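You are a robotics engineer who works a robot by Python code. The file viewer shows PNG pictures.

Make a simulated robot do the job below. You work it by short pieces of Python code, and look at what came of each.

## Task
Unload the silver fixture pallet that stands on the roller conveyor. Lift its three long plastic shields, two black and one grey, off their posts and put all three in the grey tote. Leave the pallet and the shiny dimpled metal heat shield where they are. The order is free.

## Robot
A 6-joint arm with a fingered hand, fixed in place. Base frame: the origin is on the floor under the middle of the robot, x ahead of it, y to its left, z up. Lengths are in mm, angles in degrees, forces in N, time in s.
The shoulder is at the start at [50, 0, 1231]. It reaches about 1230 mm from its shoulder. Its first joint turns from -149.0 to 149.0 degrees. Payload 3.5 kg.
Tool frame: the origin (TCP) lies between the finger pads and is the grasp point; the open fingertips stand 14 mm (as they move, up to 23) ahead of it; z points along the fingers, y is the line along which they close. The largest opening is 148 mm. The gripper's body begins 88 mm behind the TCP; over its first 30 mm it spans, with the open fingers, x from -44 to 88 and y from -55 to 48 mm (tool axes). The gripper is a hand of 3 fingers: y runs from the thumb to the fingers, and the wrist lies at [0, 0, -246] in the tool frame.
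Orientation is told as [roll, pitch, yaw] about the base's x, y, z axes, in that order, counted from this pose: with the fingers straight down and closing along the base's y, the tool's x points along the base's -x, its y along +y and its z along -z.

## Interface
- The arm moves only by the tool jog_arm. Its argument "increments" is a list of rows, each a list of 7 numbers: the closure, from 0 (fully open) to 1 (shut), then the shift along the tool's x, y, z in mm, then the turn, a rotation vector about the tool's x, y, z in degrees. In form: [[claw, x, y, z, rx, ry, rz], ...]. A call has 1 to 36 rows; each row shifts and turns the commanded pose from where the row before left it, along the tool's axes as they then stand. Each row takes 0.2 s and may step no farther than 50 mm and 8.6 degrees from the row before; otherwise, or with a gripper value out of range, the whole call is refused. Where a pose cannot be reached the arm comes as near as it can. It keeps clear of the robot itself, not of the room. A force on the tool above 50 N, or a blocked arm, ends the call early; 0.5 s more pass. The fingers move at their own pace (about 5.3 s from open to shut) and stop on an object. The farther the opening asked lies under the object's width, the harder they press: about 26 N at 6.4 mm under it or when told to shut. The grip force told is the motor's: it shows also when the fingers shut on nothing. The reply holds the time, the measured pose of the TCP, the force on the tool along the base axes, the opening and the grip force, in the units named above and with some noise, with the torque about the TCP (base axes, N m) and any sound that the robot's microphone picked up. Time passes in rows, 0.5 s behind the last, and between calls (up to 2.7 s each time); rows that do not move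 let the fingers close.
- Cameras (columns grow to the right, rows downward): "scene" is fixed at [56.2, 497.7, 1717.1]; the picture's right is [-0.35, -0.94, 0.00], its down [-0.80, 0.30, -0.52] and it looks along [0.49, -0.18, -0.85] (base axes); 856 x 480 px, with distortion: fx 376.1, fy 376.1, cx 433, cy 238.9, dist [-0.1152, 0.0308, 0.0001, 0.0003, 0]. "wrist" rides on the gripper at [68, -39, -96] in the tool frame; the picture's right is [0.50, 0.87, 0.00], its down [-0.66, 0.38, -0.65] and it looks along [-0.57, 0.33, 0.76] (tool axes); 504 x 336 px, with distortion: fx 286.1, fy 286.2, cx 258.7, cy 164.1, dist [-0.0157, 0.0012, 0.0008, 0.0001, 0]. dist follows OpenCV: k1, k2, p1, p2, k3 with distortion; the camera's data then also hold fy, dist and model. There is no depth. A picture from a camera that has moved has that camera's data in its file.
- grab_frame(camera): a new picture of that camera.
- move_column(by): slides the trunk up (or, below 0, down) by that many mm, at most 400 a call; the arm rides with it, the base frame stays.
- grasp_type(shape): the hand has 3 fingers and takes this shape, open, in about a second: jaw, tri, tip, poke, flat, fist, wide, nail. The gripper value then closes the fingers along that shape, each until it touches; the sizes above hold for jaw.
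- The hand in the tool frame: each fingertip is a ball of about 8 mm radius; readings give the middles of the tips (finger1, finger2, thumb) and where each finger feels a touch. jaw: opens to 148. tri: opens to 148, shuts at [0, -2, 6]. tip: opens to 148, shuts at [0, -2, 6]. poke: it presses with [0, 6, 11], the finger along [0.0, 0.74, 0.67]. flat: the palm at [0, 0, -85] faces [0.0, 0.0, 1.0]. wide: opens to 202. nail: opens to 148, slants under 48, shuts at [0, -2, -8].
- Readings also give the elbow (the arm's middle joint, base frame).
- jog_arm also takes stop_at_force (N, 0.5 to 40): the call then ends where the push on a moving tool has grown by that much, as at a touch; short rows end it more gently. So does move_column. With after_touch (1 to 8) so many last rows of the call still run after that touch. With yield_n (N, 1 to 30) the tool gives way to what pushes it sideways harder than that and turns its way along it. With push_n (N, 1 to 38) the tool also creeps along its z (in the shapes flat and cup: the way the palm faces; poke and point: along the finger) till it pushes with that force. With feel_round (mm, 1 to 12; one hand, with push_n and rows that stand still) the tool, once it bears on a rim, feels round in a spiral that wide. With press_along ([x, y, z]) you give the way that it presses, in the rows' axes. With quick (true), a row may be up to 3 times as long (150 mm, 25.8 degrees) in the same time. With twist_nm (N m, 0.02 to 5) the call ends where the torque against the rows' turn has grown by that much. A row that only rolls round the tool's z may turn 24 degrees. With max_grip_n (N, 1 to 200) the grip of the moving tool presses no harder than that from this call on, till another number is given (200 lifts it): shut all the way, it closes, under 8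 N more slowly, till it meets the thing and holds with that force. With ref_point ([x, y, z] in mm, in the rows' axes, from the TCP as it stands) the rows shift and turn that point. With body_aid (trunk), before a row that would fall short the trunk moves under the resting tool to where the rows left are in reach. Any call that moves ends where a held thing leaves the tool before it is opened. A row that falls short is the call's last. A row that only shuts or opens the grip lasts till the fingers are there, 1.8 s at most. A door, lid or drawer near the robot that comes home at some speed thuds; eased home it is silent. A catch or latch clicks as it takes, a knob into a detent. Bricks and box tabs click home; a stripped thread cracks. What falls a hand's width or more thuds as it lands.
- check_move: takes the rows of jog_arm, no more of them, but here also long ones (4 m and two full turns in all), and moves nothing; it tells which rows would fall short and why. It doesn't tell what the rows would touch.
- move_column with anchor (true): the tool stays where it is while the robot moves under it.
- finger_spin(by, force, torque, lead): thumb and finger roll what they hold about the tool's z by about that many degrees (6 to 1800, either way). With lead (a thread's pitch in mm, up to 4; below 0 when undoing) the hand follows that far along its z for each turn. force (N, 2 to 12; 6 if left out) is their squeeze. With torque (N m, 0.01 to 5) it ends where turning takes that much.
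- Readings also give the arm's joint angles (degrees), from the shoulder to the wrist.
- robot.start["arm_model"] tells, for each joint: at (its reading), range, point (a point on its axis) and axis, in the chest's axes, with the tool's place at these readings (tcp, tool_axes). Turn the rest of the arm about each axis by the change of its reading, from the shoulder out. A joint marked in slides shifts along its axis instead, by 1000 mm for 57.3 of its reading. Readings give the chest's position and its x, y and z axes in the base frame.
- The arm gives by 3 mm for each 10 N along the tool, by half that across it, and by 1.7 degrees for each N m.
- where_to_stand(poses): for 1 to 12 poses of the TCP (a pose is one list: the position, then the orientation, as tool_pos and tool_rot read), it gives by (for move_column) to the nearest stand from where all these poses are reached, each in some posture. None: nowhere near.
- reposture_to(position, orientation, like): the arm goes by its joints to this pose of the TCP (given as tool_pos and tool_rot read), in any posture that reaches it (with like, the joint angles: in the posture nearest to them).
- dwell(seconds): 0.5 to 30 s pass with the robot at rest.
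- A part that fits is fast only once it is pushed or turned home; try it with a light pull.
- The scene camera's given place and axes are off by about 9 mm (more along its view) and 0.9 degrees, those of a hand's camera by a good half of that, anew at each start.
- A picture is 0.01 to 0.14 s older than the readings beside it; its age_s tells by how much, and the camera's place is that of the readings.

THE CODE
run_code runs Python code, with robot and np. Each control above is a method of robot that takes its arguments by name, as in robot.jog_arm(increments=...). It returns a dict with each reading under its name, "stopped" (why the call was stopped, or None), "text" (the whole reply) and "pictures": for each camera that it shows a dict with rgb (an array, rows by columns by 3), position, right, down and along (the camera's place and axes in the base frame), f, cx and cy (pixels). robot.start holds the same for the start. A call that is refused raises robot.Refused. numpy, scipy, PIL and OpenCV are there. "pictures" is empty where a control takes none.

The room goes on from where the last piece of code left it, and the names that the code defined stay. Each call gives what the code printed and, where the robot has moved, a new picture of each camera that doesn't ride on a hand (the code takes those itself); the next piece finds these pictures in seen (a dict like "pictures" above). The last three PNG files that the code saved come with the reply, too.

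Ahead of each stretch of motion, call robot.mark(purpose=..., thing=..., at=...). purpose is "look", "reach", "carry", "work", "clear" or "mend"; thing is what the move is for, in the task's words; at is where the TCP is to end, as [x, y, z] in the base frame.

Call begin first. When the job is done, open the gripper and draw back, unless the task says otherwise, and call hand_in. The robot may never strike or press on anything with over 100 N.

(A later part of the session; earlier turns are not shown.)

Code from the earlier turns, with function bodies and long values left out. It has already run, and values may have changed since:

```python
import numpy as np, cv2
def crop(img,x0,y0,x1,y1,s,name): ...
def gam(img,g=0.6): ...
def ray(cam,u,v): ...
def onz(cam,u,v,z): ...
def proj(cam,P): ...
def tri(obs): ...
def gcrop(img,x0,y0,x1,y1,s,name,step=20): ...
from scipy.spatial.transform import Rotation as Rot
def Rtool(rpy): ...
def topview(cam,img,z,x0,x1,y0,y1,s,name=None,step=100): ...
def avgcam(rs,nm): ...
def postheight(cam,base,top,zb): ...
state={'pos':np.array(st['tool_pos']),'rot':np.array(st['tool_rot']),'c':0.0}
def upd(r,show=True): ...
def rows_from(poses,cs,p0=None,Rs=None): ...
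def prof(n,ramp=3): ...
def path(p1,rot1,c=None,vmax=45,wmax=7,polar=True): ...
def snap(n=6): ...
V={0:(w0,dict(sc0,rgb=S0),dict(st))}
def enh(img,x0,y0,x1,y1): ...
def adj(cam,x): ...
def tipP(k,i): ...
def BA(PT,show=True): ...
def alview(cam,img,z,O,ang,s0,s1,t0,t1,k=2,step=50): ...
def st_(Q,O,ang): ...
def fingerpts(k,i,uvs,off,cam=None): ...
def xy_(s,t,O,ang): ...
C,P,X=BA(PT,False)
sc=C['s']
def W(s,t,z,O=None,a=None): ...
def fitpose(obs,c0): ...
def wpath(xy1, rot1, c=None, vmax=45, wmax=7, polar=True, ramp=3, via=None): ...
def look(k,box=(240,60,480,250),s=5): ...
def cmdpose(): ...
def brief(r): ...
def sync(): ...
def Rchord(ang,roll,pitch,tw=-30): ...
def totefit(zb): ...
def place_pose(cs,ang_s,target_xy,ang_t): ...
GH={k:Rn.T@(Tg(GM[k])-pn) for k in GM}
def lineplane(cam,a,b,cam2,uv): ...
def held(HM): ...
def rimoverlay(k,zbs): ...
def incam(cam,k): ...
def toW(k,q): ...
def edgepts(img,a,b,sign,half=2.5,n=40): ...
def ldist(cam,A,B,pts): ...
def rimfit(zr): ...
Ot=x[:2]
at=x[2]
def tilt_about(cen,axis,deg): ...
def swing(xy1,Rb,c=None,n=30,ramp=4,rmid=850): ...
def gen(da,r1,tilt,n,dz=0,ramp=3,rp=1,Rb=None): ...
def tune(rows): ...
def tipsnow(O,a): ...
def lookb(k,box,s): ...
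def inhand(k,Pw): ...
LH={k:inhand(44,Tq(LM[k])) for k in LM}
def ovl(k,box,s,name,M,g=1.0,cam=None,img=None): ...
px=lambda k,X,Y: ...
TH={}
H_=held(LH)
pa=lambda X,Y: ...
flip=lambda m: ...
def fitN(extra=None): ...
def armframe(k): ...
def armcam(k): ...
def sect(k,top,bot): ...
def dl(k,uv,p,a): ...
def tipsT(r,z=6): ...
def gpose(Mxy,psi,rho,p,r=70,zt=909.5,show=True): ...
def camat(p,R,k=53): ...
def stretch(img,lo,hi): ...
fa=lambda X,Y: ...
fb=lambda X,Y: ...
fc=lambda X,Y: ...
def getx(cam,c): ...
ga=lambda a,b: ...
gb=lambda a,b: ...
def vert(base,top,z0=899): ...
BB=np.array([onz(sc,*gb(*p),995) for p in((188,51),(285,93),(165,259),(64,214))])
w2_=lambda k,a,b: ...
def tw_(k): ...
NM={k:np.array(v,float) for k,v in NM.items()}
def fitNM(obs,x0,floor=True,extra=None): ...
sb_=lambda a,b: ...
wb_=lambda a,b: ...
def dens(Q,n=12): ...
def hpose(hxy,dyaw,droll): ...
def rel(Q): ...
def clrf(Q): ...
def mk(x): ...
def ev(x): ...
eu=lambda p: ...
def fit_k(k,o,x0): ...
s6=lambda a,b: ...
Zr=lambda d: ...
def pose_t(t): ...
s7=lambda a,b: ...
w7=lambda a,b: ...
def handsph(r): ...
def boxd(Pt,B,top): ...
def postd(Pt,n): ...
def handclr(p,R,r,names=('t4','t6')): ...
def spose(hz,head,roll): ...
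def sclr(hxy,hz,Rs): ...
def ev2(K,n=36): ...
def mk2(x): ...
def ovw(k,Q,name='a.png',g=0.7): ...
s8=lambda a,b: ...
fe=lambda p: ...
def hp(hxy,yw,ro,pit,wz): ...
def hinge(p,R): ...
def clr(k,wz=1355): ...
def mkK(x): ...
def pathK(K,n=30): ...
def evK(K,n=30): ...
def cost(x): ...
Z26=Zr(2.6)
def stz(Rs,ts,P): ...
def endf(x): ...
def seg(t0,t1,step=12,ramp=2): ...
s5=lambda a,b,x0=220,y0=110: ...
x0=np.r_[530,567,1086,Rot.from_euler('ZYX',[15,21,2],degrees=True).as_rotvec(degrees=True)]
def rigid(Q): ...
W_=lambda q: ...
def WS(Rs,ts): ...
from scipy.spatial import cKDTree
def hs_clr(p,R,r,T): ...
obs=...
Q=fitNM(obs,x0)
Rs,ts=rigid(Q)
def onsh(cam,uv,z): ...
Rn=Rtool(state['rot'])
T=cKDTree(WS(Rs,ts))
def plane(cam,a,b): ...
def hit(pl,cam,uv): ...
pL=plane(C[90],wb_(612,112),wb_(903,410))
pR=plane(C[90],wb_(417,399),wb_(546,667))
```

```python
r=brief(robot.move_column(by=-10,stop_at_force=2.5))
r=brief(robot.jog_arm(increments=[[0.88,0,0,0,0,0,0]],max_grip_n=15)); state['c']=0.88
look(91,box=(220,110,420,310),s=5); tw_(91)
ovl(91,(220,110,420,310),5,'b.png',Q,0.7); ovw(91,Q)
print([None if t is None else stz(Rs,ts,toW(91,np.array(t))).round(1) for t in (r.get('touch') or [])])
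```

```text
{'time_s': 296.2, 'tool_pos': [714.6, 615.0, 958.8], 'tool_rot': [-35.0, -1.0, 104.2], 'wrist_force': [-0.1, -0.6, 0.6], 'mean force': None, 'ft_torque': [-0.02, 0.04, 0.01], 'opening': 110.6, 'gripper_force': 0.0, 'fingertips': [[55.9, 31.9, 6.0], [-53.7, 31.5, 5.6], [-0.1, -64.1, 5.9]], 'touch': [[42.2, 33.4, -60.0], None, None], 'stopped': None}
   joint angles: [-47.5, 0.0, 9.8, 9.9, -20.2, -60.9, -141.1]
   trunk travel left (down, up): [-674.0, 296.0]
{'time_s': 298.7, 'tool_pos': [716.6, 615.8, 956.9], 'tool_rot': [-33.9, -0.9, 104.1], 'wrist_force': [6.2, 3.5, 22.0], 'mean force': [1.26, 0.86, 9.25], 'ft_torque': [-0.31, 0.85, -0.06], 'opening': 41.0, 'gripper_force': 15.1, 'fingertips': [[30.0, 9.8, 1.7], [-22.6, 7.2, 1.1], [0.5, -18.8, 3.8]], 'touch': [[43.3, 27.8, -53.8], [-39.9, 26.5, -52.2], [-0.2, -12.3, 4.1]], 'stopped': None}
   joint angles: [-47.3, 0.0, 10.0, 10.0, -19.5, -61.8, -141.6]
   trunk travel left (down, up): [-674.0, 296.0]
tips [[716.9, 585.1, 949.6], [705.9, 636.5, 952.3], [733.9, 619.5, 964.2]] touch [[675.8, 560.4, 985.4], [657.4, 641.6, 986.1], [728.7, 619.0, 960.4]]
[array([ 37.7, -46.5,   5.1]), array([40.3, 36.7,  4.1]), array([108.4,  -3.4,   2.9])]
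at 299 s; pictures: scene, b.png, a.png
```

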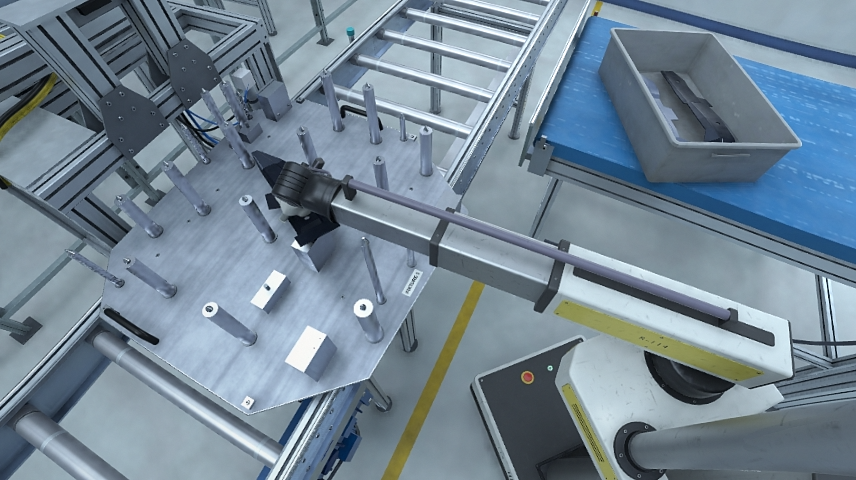

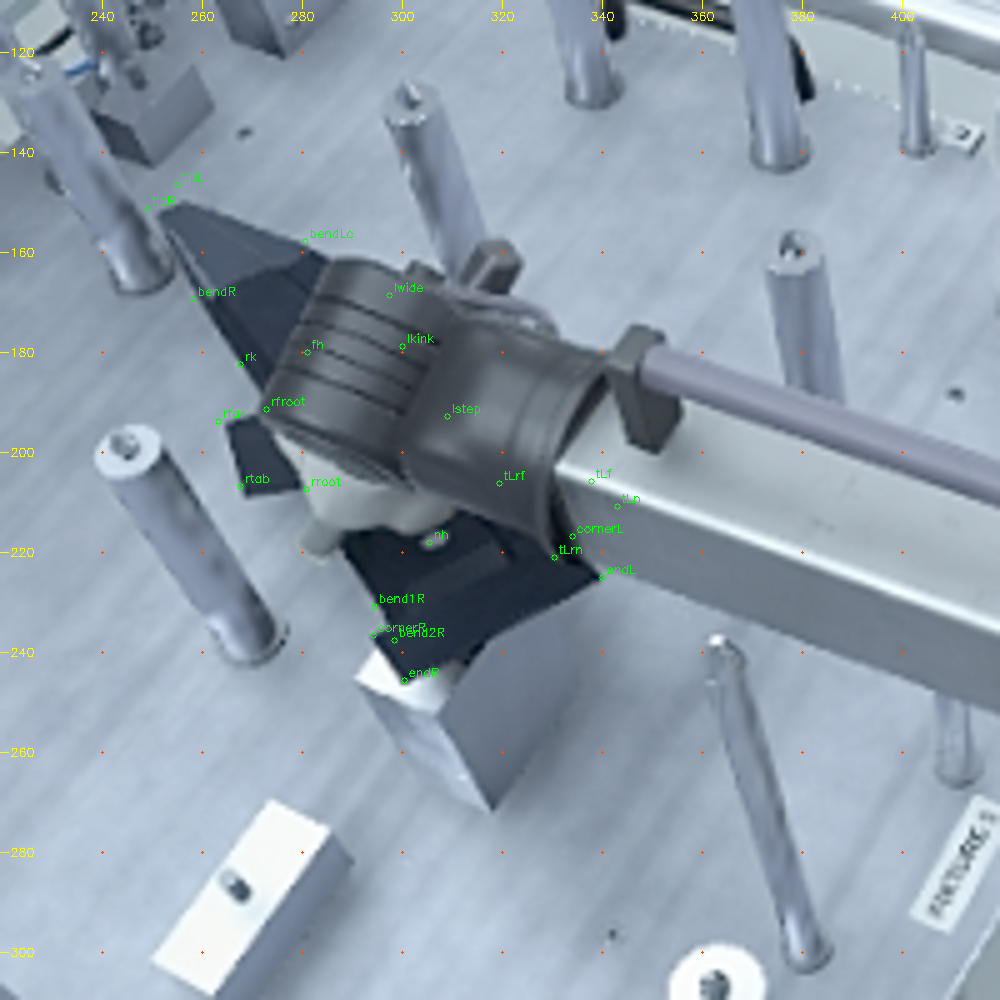

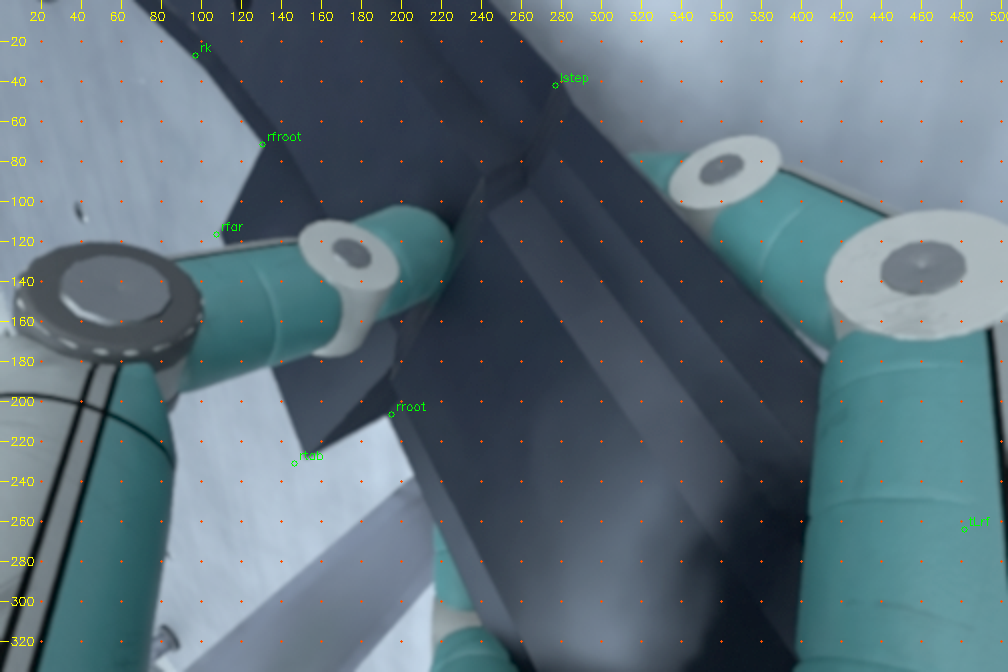

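```python
robot.mark(purpose="carry",thing="narrow black plastic shield",at=[716,616,1255])
r=brief(robot.move_column(by=10))
look(92,box=(220,110,420,310),s=5); tw_(92)
ovl(92,(220,110,420,310),5,'b.png',Q,0.7); ovw(92,Q)
print([None if t is None else stz(Rs,ts,toW(92,np.array(t))).round(1) for t in (r.get('touch') or [])])
```

```text
{'time_s': 299.6, 'tool_pos': [715.8, 615.1, 966.4], 'tool_rot': [-34.8, -0.8, 104.2], 'wrist_force': [0.4, -0.7, -2.2], 'mean force': None, 'ft_torque': [0.0, -0.02, 0.01], 'opening': 39.6, 'gripper_force': 14.8, 'fingertips': [[28.3, 13.2, 2.0], [-23.1, 8.6, 1.5], [0.5, -12.2, 1.8]], 'touch': [[43.3, 30.1, -49.2], [-39.6, 28.2, -50.2], [-0.4, -6.9, 2.1]], 'stopped': None}
   joint angles: [-47.4, 0.0, 9.8, 9.9, -20.1, -61.0, -141.2]
   trunk travel left (down, up): [-684.0, 286.0]
tips [[713.3, 585.4, 956.8], [704.1, 636.1, 960.6], [726.6, 617.3, 971.9]] touch [[675.3, 559.9, 989.0], [655.9, 640.4, 992.1], [722.4, 617.1, 968.6]]
[array([ 35.9, -46.8,   8.3]), array([36.6, 36.1,  9.2]), array([99.4, -3.4,  8.4])]
at 300 s; pictures: scene, b.png, a.png
```

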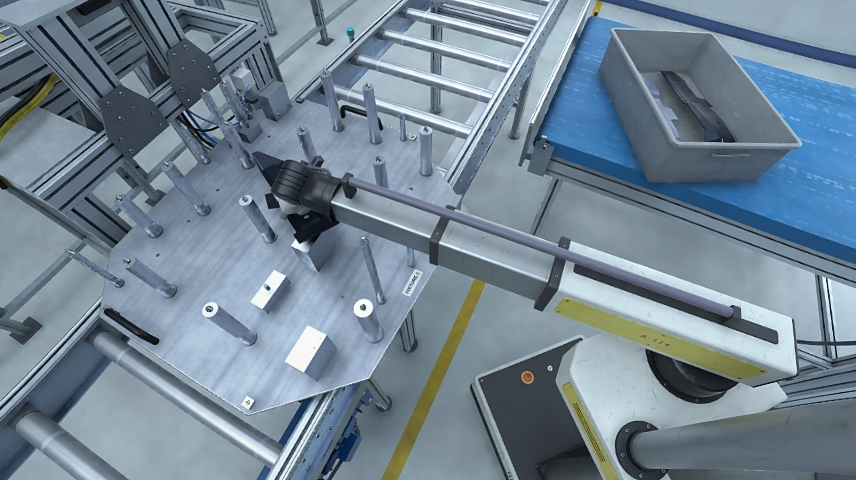

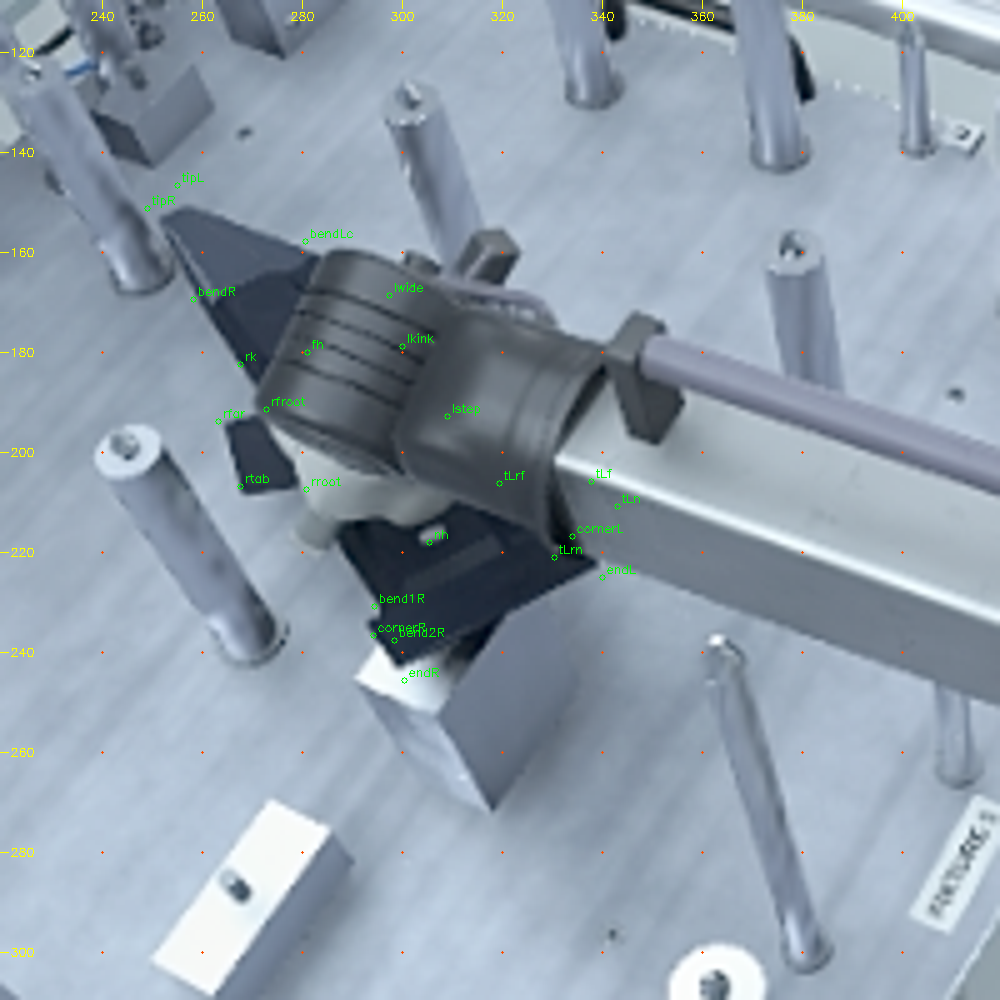

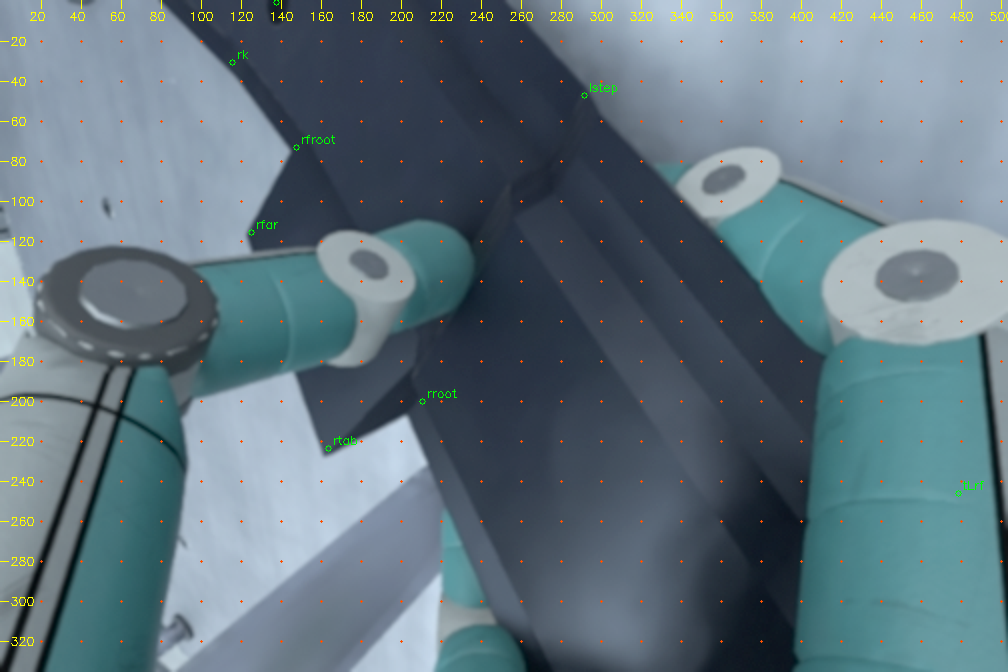

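```python
r=brief(robot.jog_arm(increments=[[0.95,0,0,0,0,0,0]])); state['c']=0.95
r=brief(robot.move_column(by=35,stop_at_force=5))
look(93,box=(220,100,420,300),s=5); tw_(93)
```

```text
{'time_s': 300.0, 'tool_pos': [716.2, 615.2, 968.7], 'tool_rot': [-34.8, -1.0, 104.2], 'wrist_force': [-0.6, 0.3, -2.0], 'mean force': [0.03, -0.08, -1.91], 'ft_torque': [0.02, 0.0, 0.01], 'opening': 39.7, 'gripper_force': 15.0, 'fingertips': [[28.3, 13.2, 2.0], [-21.3, 8.7, 0.4], [0.5, -12.2, 1.8]], 'touch': [[42.9, 29.8, -48.9], [-39.8, 28.2, -49.9], [-0.4, -7.3, 1.5]], 'stopped': None}
   joint angles: [-47.4, 0.0, 9.8, 9.9, -20.2, -60.9, -141.1]
   trunk travel left (down, up): [-684.0, 286.0]
{'time_s': 303.0, 'tool_pos': [714.8, 613.8, 1003.6], 'tool_rot': [-34.8, -1.0, 104.2], 'wrist_force': [-0.3, -0.7, -1.2], 'mean force': None, 'ft_torque': [-0.02, -0.01, 0.03], 'opening': 38.6, 'gripper_force': 15.1, 'fingertips': [[27.5, 11.6, 1.4], [-20.9, 8.2, 1.1], [-0.1, -13.7, 3.0]], 'touch': [[43.2, 30.0, -49.1], [-40.0, 27.1, -51.3], [-0.4, -8.3, 3.0]], 'stopped': None}
   joint angles: [-47.5, 0.0, 9.8, 9.9, -20.2, -60.9, -141.1]
   trunk travel left (down, up): [-719.0, 251.0]
tips [[713.1, 585.1, 995.4], [703.7, 632.7, 998.4], [727.4, 617.0, 1009.0]] touch [[674.4, 558.6, 1026.0], [655.1, 639.5, 1031.0], [723.0, 616.2, 1005.9]]
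at 303 s; pictures: scene, a.png, b.png
```

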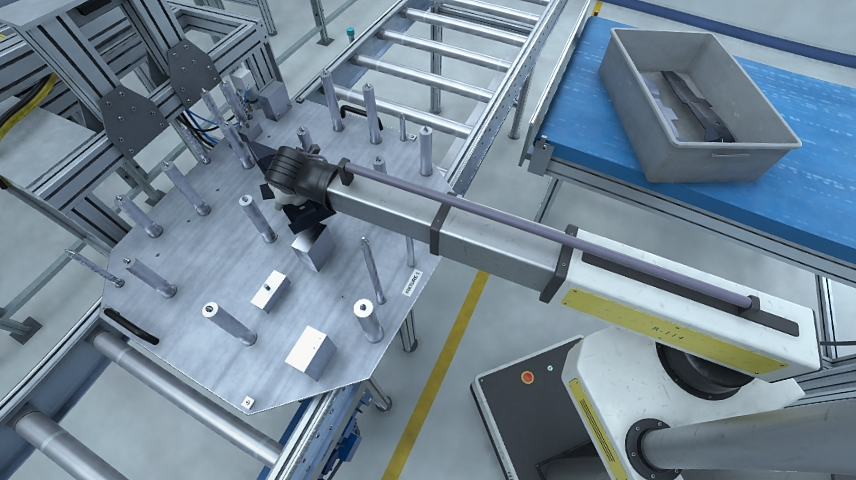

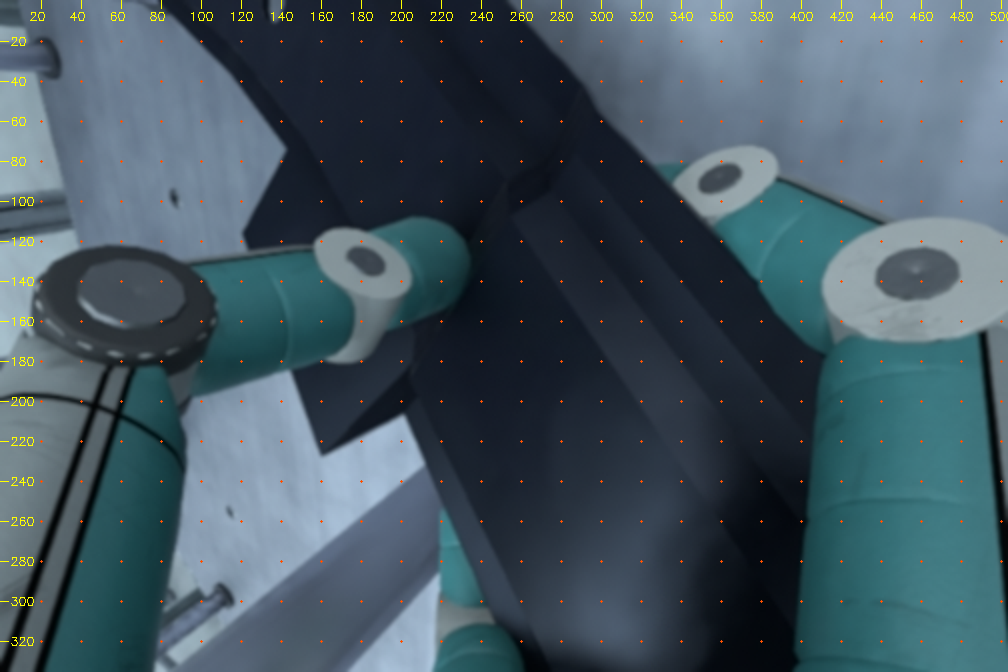

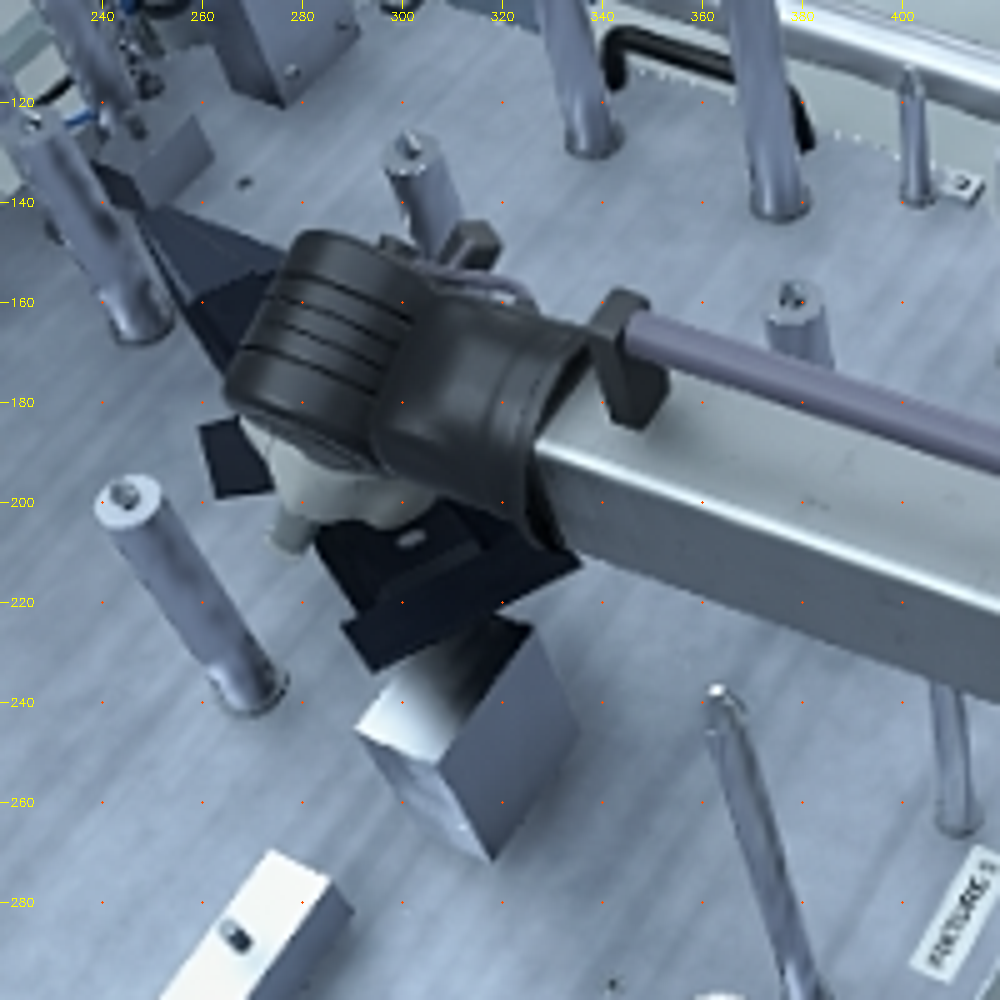

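```python
robot.mark(purpose="carry",thing="narrow black plastic shield",at=[745,-575,945])
r=brief(robot.move_column(by=190))
look(94,box=(180,60,380,260),s=5); tw_(94)
print(Ot,at)
gcrop(V[94][1]['rgb'],580,10,820,200,5,'c.png',20)
```

```text
{'time_s': 305.7, 'tool_pos': [715.1, 614.6, 1193.7], 'tool_rot': [-34.8, -1.0, 104.2], 'wrist_force': [-0.4, -0.5, -2.5], 'mean force': None, 'ft_torque': [-0.02, 0.05, -0.01], 'opening': 38.4, 'gripper_force': 15.1, 'fingertips': [[28.7, 11.5, 2.2], [-20.2, 7.3, -0.4], [-0.5, -14.5, 3.5]], 'touch': [[42.8, 28.7, -48.7], [-39.8, 27.3, -49.9], [0.2, -7.8, 3.7]], 'stopped': None}
   joint angles: [-47.4, 0.0, 9.8, 9.9, -20.2, -60.9, -141.2]
   trunk travel left (down, up): [-909.0, 61.0]
tips [[714.2, 584.9, 1184.8], [704.1, 632.7, 1190.2], [728.5, 618.4, 1199.1]] touch [[675.9, 560.1, 1216.6], [656.1, 640.3, 1219.8], [723.4, 616.5, 1195.1]]
[ 726.99 -642.39] -18.027005184347516
at 306 s; pictures: scene, a.png, b.png, c.png
```

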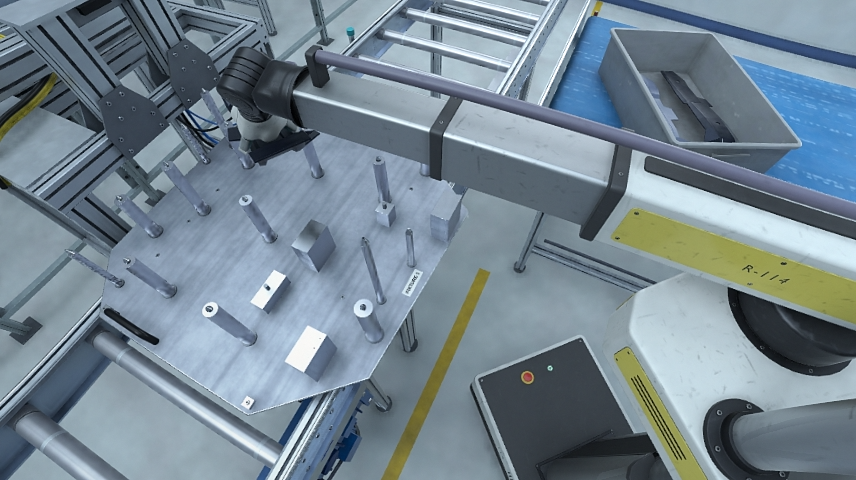

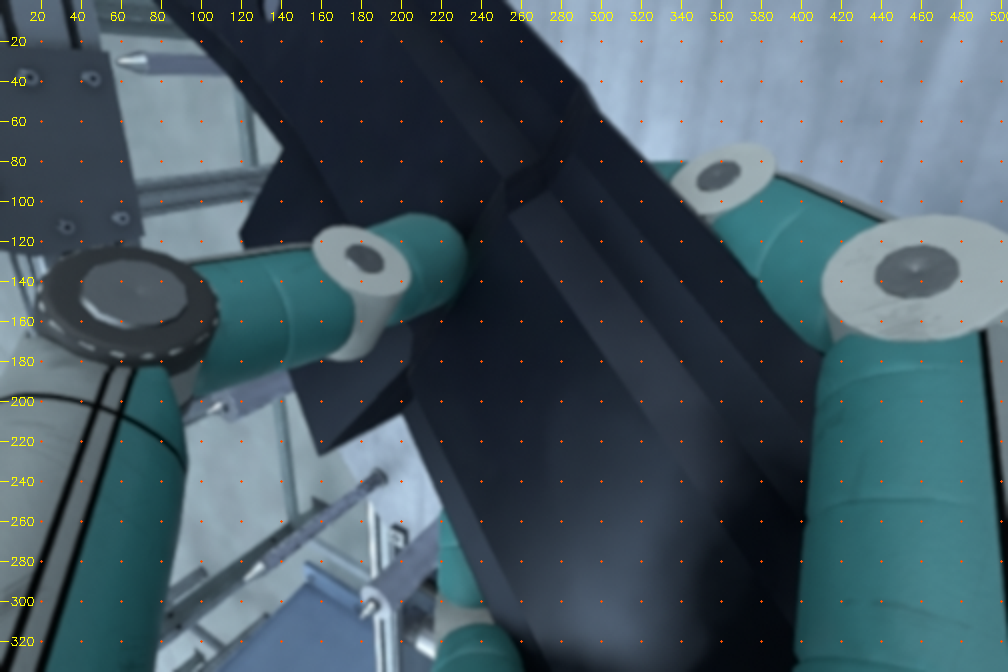

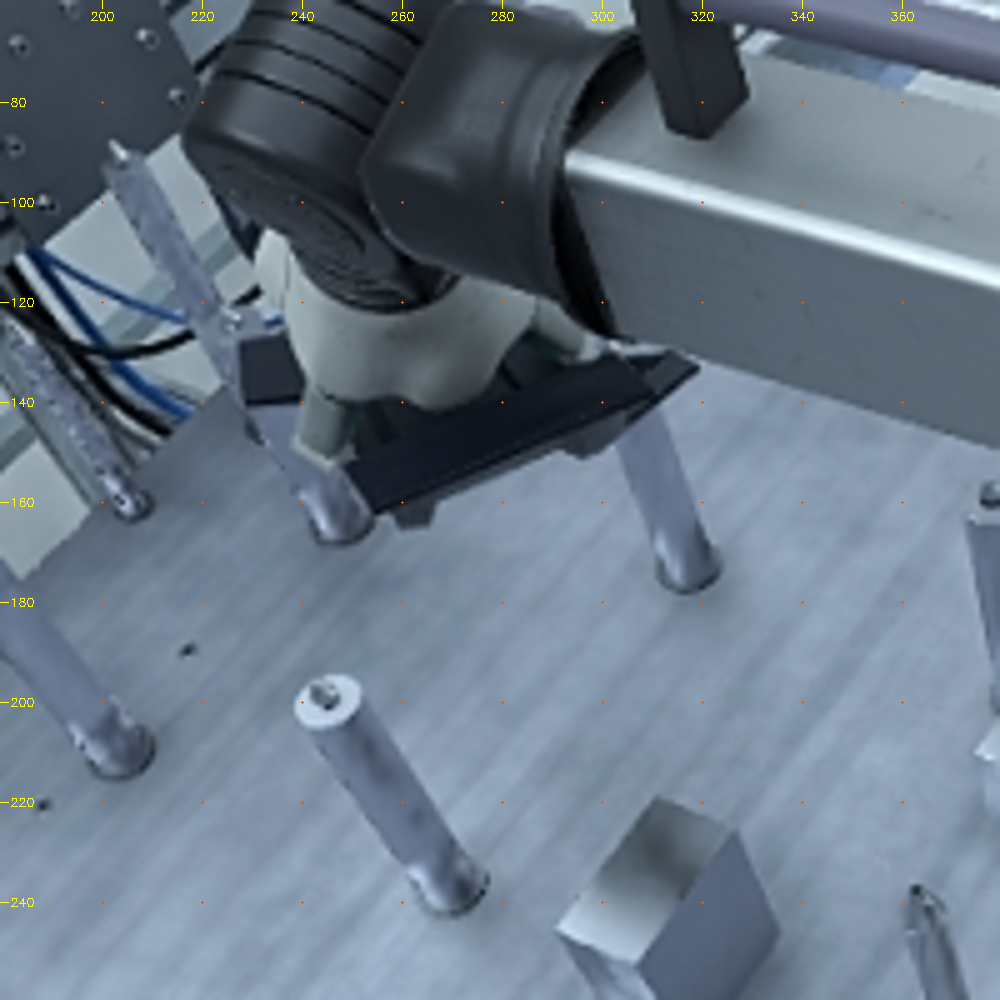

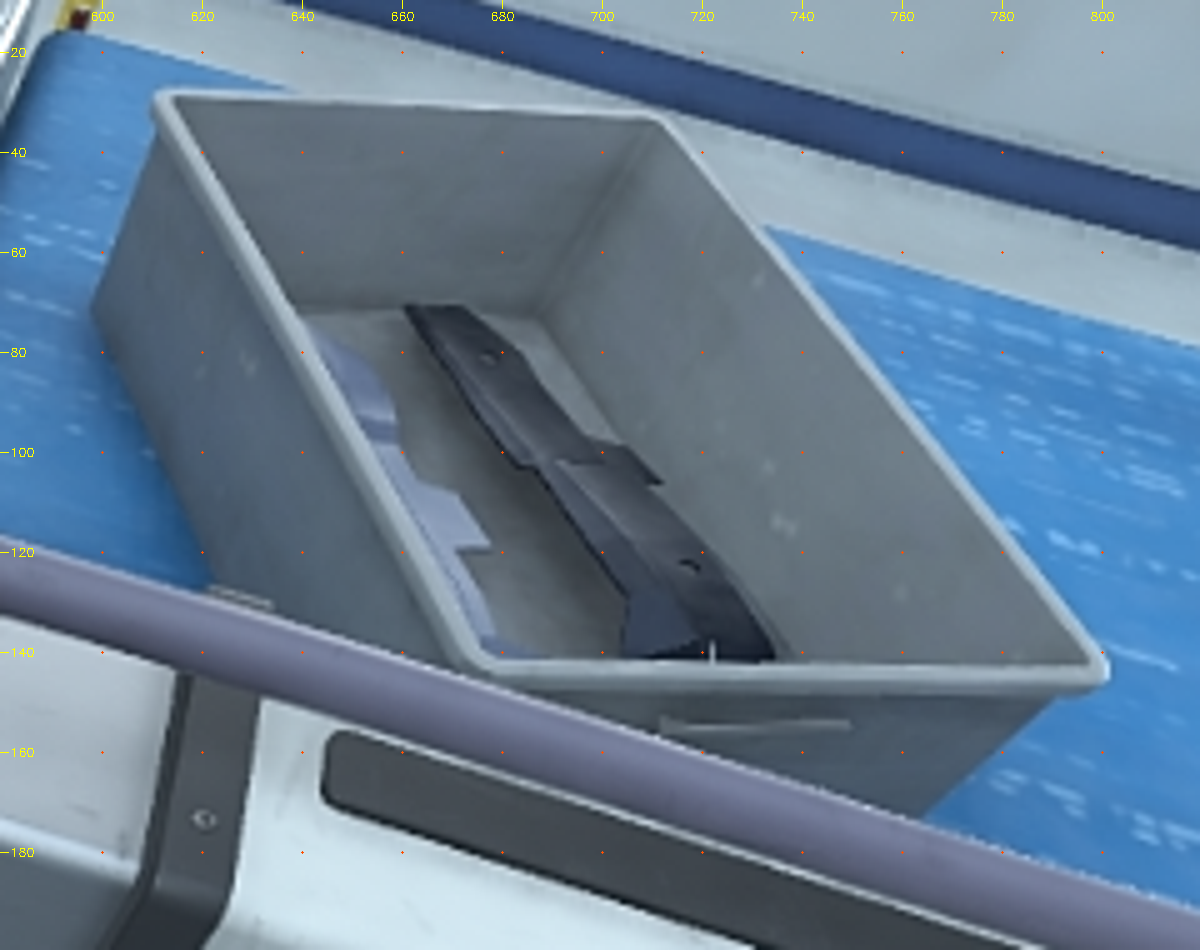

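```python
am=robot.start['arm_model']; print(am)
s5=lambda a,b,x0=180,y0=60:(x0+a/5-.5,y0+b/5-.5)
obs=[('endL',sc,s5(657,396),1.5),('endR',sc,s5(372,514),1),('rtab',sc,s5(246,405),1),('rfar',sc,s5(238,340),1),('tLf',sc,s5(672,350),1),('tLn',sc,s5(700,369),1),('cornerR',sc,s5(343,467),1.5),
     ('rtab',C[94],wb_(319,456),1.5),('rfar',C[94],wb_(239,232),1.5),('rroot',C[94],wb_(402,413),1.5),('rfroot',C[94],wb_(283,149),1.5)]
Rp=Rtool(V[94][2]['tool_rot']); tch=[toW(94,np.array(t)) for t in V[94][2]['touch']]
mS=lambda q:Z26.T@np.array(q,float)+NM['nh']
Q=fitNM(obs,np.r_[530,569,1320,-.4,21,17],floor=False,extra=lambda T:np.r_[(T(mS((36,-45,3)))-tch[0])/3,(T(mS((36,37,4)))-tch[1])/3])
Rs,ts=rigid(Q); print(Rot.from_matrix(Rs@Zr(-2.6)).as_euler('ZYX',degrees=True)); print([stz(Rs,ts,t).round(1) for t in tch])
ovl(94,(180,60,380,260),5,'b.png',Q,0.7); ovw(94,Q)
QH={n:inhand(94,v) for n,v in Q.items()}; print({n:v.round(0).tolist() for n,v in QH.items()})
```

```text
{'at': [0.54, 0.0, 10.05, 12.51, 0.0, -90.0, -90.54], 'range': [[-147.0, 147.0], [0.0, 0.0], [0.0, 16.0], [0.0, 16.0], [-164.0, 164.0], [-115.0, 115.0], [-172.0, 172.0]], 'point': [[50.0, -0.1, -109.9], [50.0, -0.1, 0.1], [545.3, -4.7, 0.1], [783.6, -6.9, 0.1], [783.6, -6.9, 0.1], [883.6, -7.9, 0.1], [883.6, -7.9, -64.9]], 'axis': [[0.0, 0.0, -1.0], [0.0, 0.0, 0.0], [1.0, -0.0093, 0.0], [1.0, -0.0093, 0.0], [1.0, -0.0093, 0.0], [-0.0093, -1.0, 0.0], [0.0, 0.0, -1.0]], 'slides': [False, False, True, True, False, False, False], 'tcp': [883.6, -7.9, -245.6], 'tool_axes': [[-1.0, 0.0, 0.0], [0.0, 1.0, 0.0], [0.0, 0.0, -1.0]]}
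[ 530.   568.3 1316.7   -1.5   20.2   17.1] [-0.7 -0.7  0.7  0.1 -0.7 -2.2 -1.2 -0.  -0.6  0.5 -0.5 -0.2  0.1  0.4 -1.6  0.4  0.1  0.7  2.2 -1.2  0.5 -0.8 -1.  -0.2  0.1 -1.2 -0.4 -0.3]
yaw,pitch,roll [17.6 20.1  1.6]
[14.8  20.16  0.65]
[array([ 39.1, -45.3,   3.7]), array([39.2, 37.3,  6.2]), array([103.1,  -3. ,   3.9])]
{'endR': [-45.0, 108.0, -235.0], 'cornerR': [-47.0, 87.0, -212.0], 'bend2R': [-38.0, 90.0, -131.0], 'bend1R': [-38.0, 71.0, -92.0], 'rroot': [-39.0, -2.0, 6.0], 'rtab': [-67.0, -16.0, 4.0], 'rfar': [-63.0, -62.0, 71.0], 'rfroot': [-37.0, -60.0, 91.0], 'rk': [-38.0, -95.0, 126.0], 'bendR': [-44.0, -148.0, 167.0], 'tipR': [-44.0, -208.0, 175.0], 'tipL': [-24.0, -211.0, 166.0], 'bendLc': [28.0, -153.0, 167.0], 'lwide': [53.0, -97.0, 126.0], 'lkink': [44.0, -61.0, 91.0], 'lstep': [41.0, -7.0, 19.0], 'tLrf': [41.0, 41.0, -53.0], 'tLf': [76.0, 62.0, -95.0], 'tLn': [76.0, 79.0, -127.0], 'tLrn': [40.0, 88.0, -132.0], 'cornerL': [41.0, 86.0, -208.0], 'endL': [42.0, 107.0, -231.0], 'nh': [-2.0, 55.0, -78.0], 'fh': [-3.0, -82.0, 105.0]}
at 306 s; pictures: b.png, a.png
```

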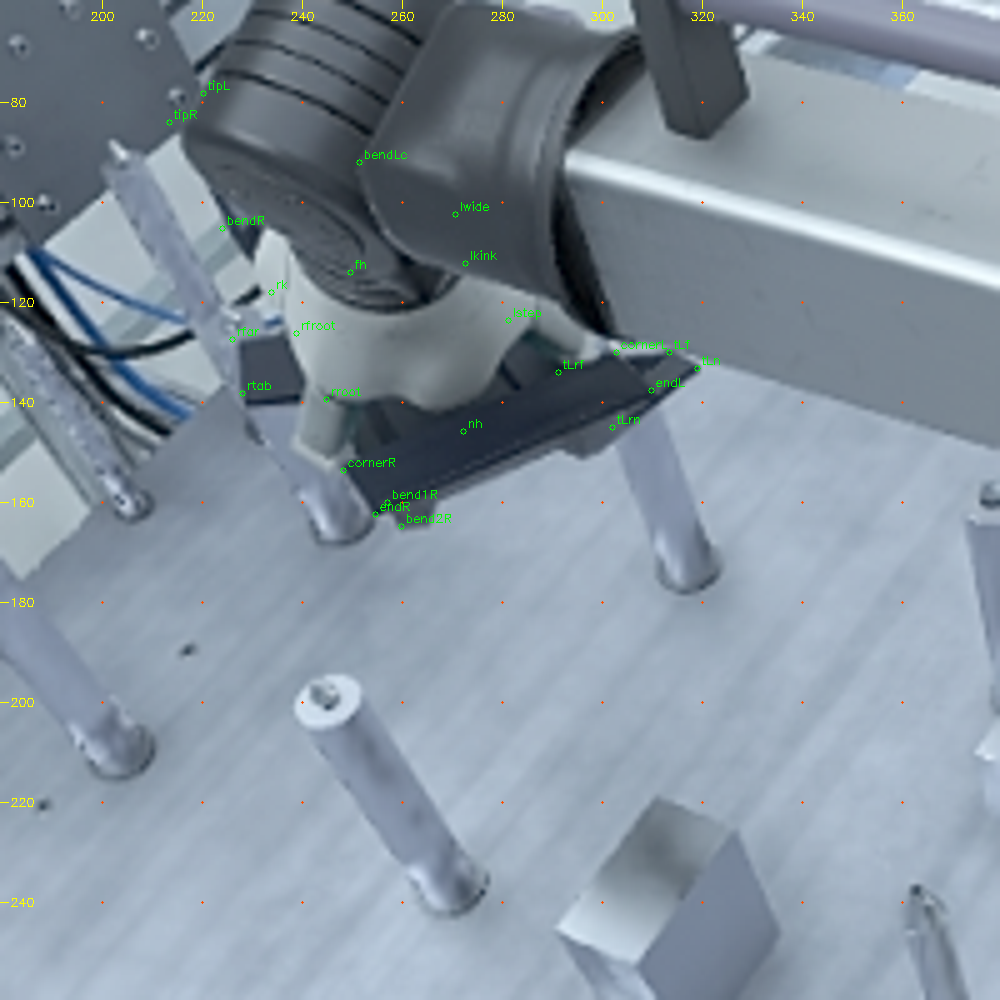

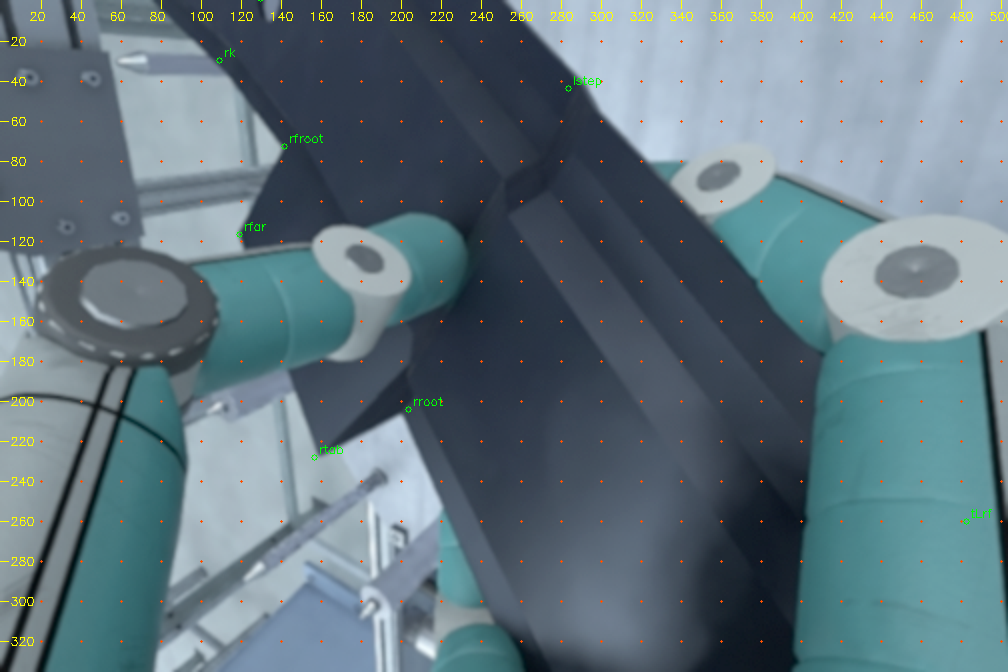

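```python
for k,v in list(globals().items()):
    if isinstance(v,dict) and not k.startswith('_') and k not in('V','C','seen','state','posts'):
        try: print(k,len(v),list(v.keys())[:8],np.round(np.array(list(v.values())[0],float)) if np.size(list(v.values())[0])==3 else '')
        except Exception as e: print(k,'?')
for k in V:
    try:
        p=V[k][2]['tool_pos']
        if p[1]<-200: print(k,p,V[k][2]['tool_rot'],V[k][2]['opening'],V[k][2]['time_s'])
    except Exception as e: pass
```

```text
sc0 12 ['position', 'right', 'down', 'along', 'f', 'cx', 'cy', 'fy'] [  56.  498. 1717.]
w0 12 ['position', 'right', 'down', 'along', 'f', 'cx', 'cy', 'fy'] [ 817.  -47. 1082.]
r 18 ['stopped', 'text', 'time_s', 'tool_pos', 'tool_rot', 'wrist_force', 'ft_torque', 'opening'] 
sc 12 ['position', 'right', 'down', 'along', 'f', 'cx', 'cy', 'fy'] [  64.  490. 1709.]
PT 31 ['gpin_tip', 'gpin_base', 'gnear_tip', 'tab_root', 'tab_far', 'lstep_in', 'lstep_out', 'band_l_near'] 
Q 24 ['endR', 'cornerR', 'bend2R', 'bend1R', 'rroot', 'rtab', 'rfar', 'rfroot'] [ 488.  601. 1325.]
GM 11 ['hole', 'tnr', 'lo', 'li', 'sl', 'fh', 'tr', 'nl'] [ 691.  396. 1058.]
r_ 18 ['stopped', 'text', 'time_s', 'tool_pos', 'tool_rot', 'wrist_force', 'ft_torque', 'opening'] 
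GH 12 ['hole', 'tnr', 'lo', 'li', 'sl', 'fh', 'tr', 'nl'] [108. -58. -82.]
H 15 ['hole', 'nr', 'nl', 'cl', 'cr', 'wing', 'wing2', 'tabfar'] [ 434.  792. 1245.]
cols 5 [800, 825, 850, 875, 900] [255.   0.   0.]
ED 5 ['far_in', 'near_in', 'left_in', 'right_in', 'far_out'] 
WE 2 [25, 26] 
am 7 ['at', 'range', 'point', 'axis', 'slides', 'tcp', 'tool_axes'] 
LM 15 ['hole', 'nr', 'nl', 'cl', 'cr', 'wing', 'wing2', 'tabfar'] [ 426.  793. 1076.]
LH 15 ['hole', 'nr', 'nl', 'cl', 'cr', 'wing', 'wing2', 'tabfar'] [ 76. -50. -75.]
ob 10 ['hole', 'nr', 'nl', 'cl', 'cr', 'lw1', 'lw2', 'lw3'] 
TH 10 ['hole', 'nr', 'nl', 'cl', 'cr', 'lw1', 'lw2', 'lw3'] [ 79. -48. -84.]
M 29 ['endR', 'cornerR', 'bend2R', 'bend1R', 'rroot', 'rtab', 'rfar', 'rfroot'] [383. 439. 982.]
H_ 15 ['hole', 'nr', 'nl', 'cl', 'cr', 'wing', 'wing2', 'tabfar'] [ 615. -672. 1103.]
MM 19 ['nh', 'fh', 'rtab', 'rroot', 'rfar', 'bendR', 'lwide', 'tabL'] [   0.    0. 1059.]
pp 3 [33, 39, 0] 
cv_ 12 ['position', 'right', 'down', 'along', 'f', 'cx', 'cy', 'fy'] [ 623.  527. 1275.]
key 7 ['fh', 'rfar', 'lwide', 'bendR', 'rtab', 'l800', 'l750'] [844. 777. 917.]
F 6 ['fh', 'lwide', 'bendLc', 'bendR', 'tipR', 'tipL'] 
N 17 ['phole', 'fh', 'lwide', 'rfar', 'rfroot', 'rtab', 'bendR', 'bendLc'] [893. 839. 898.]
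NM 24 ['endR', 'cornerR', 'bend2R', 'bend1R', 'rroot', 'rtab', 'rfar', 'rfroot'] [460. 837. 956.]
N61 24 ['endR', 'cornerR', 'bend2R', 'bend1R', 'rroot', 'rtab', 'rfar', 'rfroot'] [ 478.  836. 1140.]
NH 24 ['endR', 'cornerR', 'bend2R', 'bend1R', 'rroot', 'rtab', 'rfar', 'rfroot'] [ 218. -160. -311.]
s 12 ['x', 'cost', 'fun', 'jac', 'grad', 'optimality', 'active_mask', 'nfev'] 
N62 24 ['endR', 'cornerR', 'bend2R', 'bend1R', 'rroot', 'rtab', 'rfar', 'rfroot'] [ 261.  688. 1136.]
N63 24 ['endR', 'cornerR', 'bend2R', 'bend1R', 'rroot', 'rtab', 'rfar', 'rfroot'] [ 221.  661. 1136.]
N64 24 ['endR', 'cornerR', 'bend2R', 'bend1R', 'rroot', 'rtab', 'rfar', 'rfroot'] [ 219.  661. 1092.]
N65 24 ['endR', 'cornerR', 'bend2R', 'bend1R', 'rroot', 'rtab', 'rfar', 'rfroot'] [ 219.  658. 1084.]
N67 6 ['fh', 'lwide', 'bendLc', 'bendR', 'tipR', 'tipL'] [560. 745. 960.]
N70 24 ['endR', 'cornerR', 'bend2R', 'bend1R', 'rroot', 'rtab', 'rfar', 'rfroot'] [ 250.  616. 1351.]
N72 24 ['endR', 'cornerR', 'bend2R', 'bend1R', 'rroot', 'rtab', 'rfar', 'rfroot'] [383. 439. 984.]
PR 16 ['t1', 't2', 't3', 't4', 't6', 't7', 't5', 'e1'] 
N72z 24 ['endR', 'cornerR', 'bend2R', 'bend1R', 'rroot', 'rtab', 'rfar', 'rfroot'] [383. 439. 982.]
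res 8 ['fun', 'direc', 'nit', 'nfev', 'status', 'success', 'message', 'x'] 
N77 24 ['endR', 'cornerR', 'bend2R', 'bend1R', 'rroot', 'rtab', 'rfar', 'rfroot'] [395. 444. 996.]
r84 18 ['stopped', 'text', 'time_s', 'tool_pos', 'tool_rot', 'wrist_force', 'ft_torque', 'opening'] 
r85 19 ['stopped', 'text', 'time_s', 'tool_pos', 'tool_rot', 'wrist_force', 'ft_torque', 'opening'] 
NS 24 ['endR', 'cornerR', 'bend2R', 'bend1R', 'rroot', 'rtab', 'rfar', 'rfroot'] [-159.   43.   46.]
QH 24 ['endR', 'cornerR', 'bend2R', 'bend1R', 'rroot', 'rtab', 'rfar', 'rfroot'] [ -45.  108. -235.]
24 [884.0, -556.5, 1198.4] [21.8, -18.0, -51.4] 80.0 62.7
25 [829.7, -586.4, 1119.5] [22.0, -18.4, -54.7] 80.1 65.5
26 [828.8, -586.2, 1096.4] [22.9, -18.9, -55.0] 80.0 68.2
27 [814.8, -574.1, 1040.5] [22.5, -18.5, -54.9] 80.5 73.2
28 [814.4, -572.1, 927.8] [24.6, -21.7, -55.6] 76.4 77.7
29 [812.9, -574.0, 925.7] [24.5, -21.3, -55.6] 126.4 80.5
30 [813.2, -572.5, 1206.7] [24.5, -21.3, -55.5] 125.0 84.0
47 [728.3, -694.3, 1225.0] [23.8, -19.2, -51.9] 61.9 139.0
48 [727.7, -694.8, 1113.9] [24.0, -19.3, -52.0] 62.9 140.8
49 [729.5, -695.2, 1086.4] [25.0, -20.8, -52.4] 63.2 143.6
50 [717.6, -691.9, 1086.7] [24.6, -20.1, -52.1] 63.1 144.9
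51 [718.6, -692.3, 939.3] [24.4, -19.8, -52.1] 62.1 154.5
52 [718.7, -690.4, 937.5] [24.6, -20.0, -52.1] 133.6 157.3
53 [713.9, -702.1, 1222.6] [24.8, -20.1, -52.3] 133.6 161.6
at 306 s; pictures: none, as the robot has not moved
```

```python
GW={n:toW(28,v) for n,v in GH.items()}; WW={n:toW(51,v) for n,v in LH.items()}
print('grey',{n:st_(v,Ot,at).round(0).tolist() for n,v in GW.items()})
print('wide',{n:st_(v,Ot,at).round(0).tolist() for n,v in WW.items()})
print('wideTH',{n:st_(toW(51,v),Ot,at).round(0).tolist() for n,v in TH.items()})
print('H_',{n:st_(v,Ot,at).round(0).tolist() for n,v in H_.items()})
grid={'%d,%d'%(s_,t_):np.r_[xy_(s_,t_,Ot,at),915] for s_ in(-200,-100,0,100,200) for t_ in(-150,-75,0,75,150)}
ovw(53,grid); ovl(89,(580,10,820,200),5,'b.png',{**GW,**{'w'+n:v for n,v in WW.items()}},0.7); ovw(30,grid,'c.png')
```

```text
grey {'hole': [-86.0, 98.0, 934.0], 'tnr': [-62.0, 55.0, 927.0], 'lo': [4.0, 163.0, 931.0], 'li': [15.0, 140.0, 934.0], 'sl': [-149.0, 171.0, 939.0], 'fh': [133.0, 101.0, 932.0], 'tr': [14.0, 49.0, 920.0], 'nl': [-270.0, 169.0, 885.0], 'nr': [-267.0, 31.0, 882.0], 'fl': [271.0, 132.0, 882.0], 'rw': [-159.0, 33.0, 928.0], 'cen': [-25.0, 96.0, 922.0]}
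wide {'hole': [-108.0, -64.0, 959.0], 'nr': [-279.0, -141.0, 899.0], 'nl': [-281.0, -79.0, 887.0], 'cl': [-248.0, -29.0, 876.0], 'cr': [-243.0, -151.0, 900.0], 'wing': [-86.0, -137.0, 945.0], 'wing2': [-131.0, -168.0, 931.0], 'tabfar': [55.0, -138.0, 937.0], 'tabnear': [16.0, -141.0, 939.0], 'trf': [65.0, -105.0, 933.0], 'trn': [-1.0, -102.0, 951.0], 'lstep': [-3.0, -17.0, 949.0], 'lbend': [167.0, -21.0, 925.0], 'tip': [264.0, -105.0, 891.0], 'fh': [147.0, -64.0, 931.0]}
wideTH {'hole': [-114.0, -63.0, 966.0], 'nr': [-283.0, -139.0, 905.0], 'nl': [-284.0, -78.0, 893.0], 'cl': [-249.0, -28.0, 880.0], 'cr': [-245.0, -150.0, 906.0], 'lw1': [-214.0, -5.0, 901.0], 'lw2': [-178.0, 1.0, 932.0], 'lw3': [-136.0, -10.0, 952.0], 'rw': [-176.0, -164.0, 939.0], 'k1': [-175.0, -94.0, 966.0]}
H_ {'hole': [-97.0, -62.0, 1103.0], 'nr': [-268.0, -139.0, 1042.0], 'nl': [-270.0, -77.0, 1030.0], 'cl': [-236.0, -27.0, 1019.0], 'cr': [-233.0, -149.0, 1043.0], 'wing': [-76.0, -135.0, 1090.0], 'wing2': [-120.0, -166.0, 1075.0], 'tabfar': [66.0, -136.0, 1084.0], 'tabnear': [26.0, -140.0, 1085.0], 'trf': [76.0, -103.0, 1080.0], 'trn': [9.0, -101.0, 1097.0], 'lstep': [7.0, -15.0, 1095.0], 'lbend': [178.0, -19.0, 1073.0], 'tip': [275.0, -104.0, 1040.0], 'fh': [157.0, -63.0, 1079.0]}
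at 306 s; pictures: a.png, b.png, c.png
```

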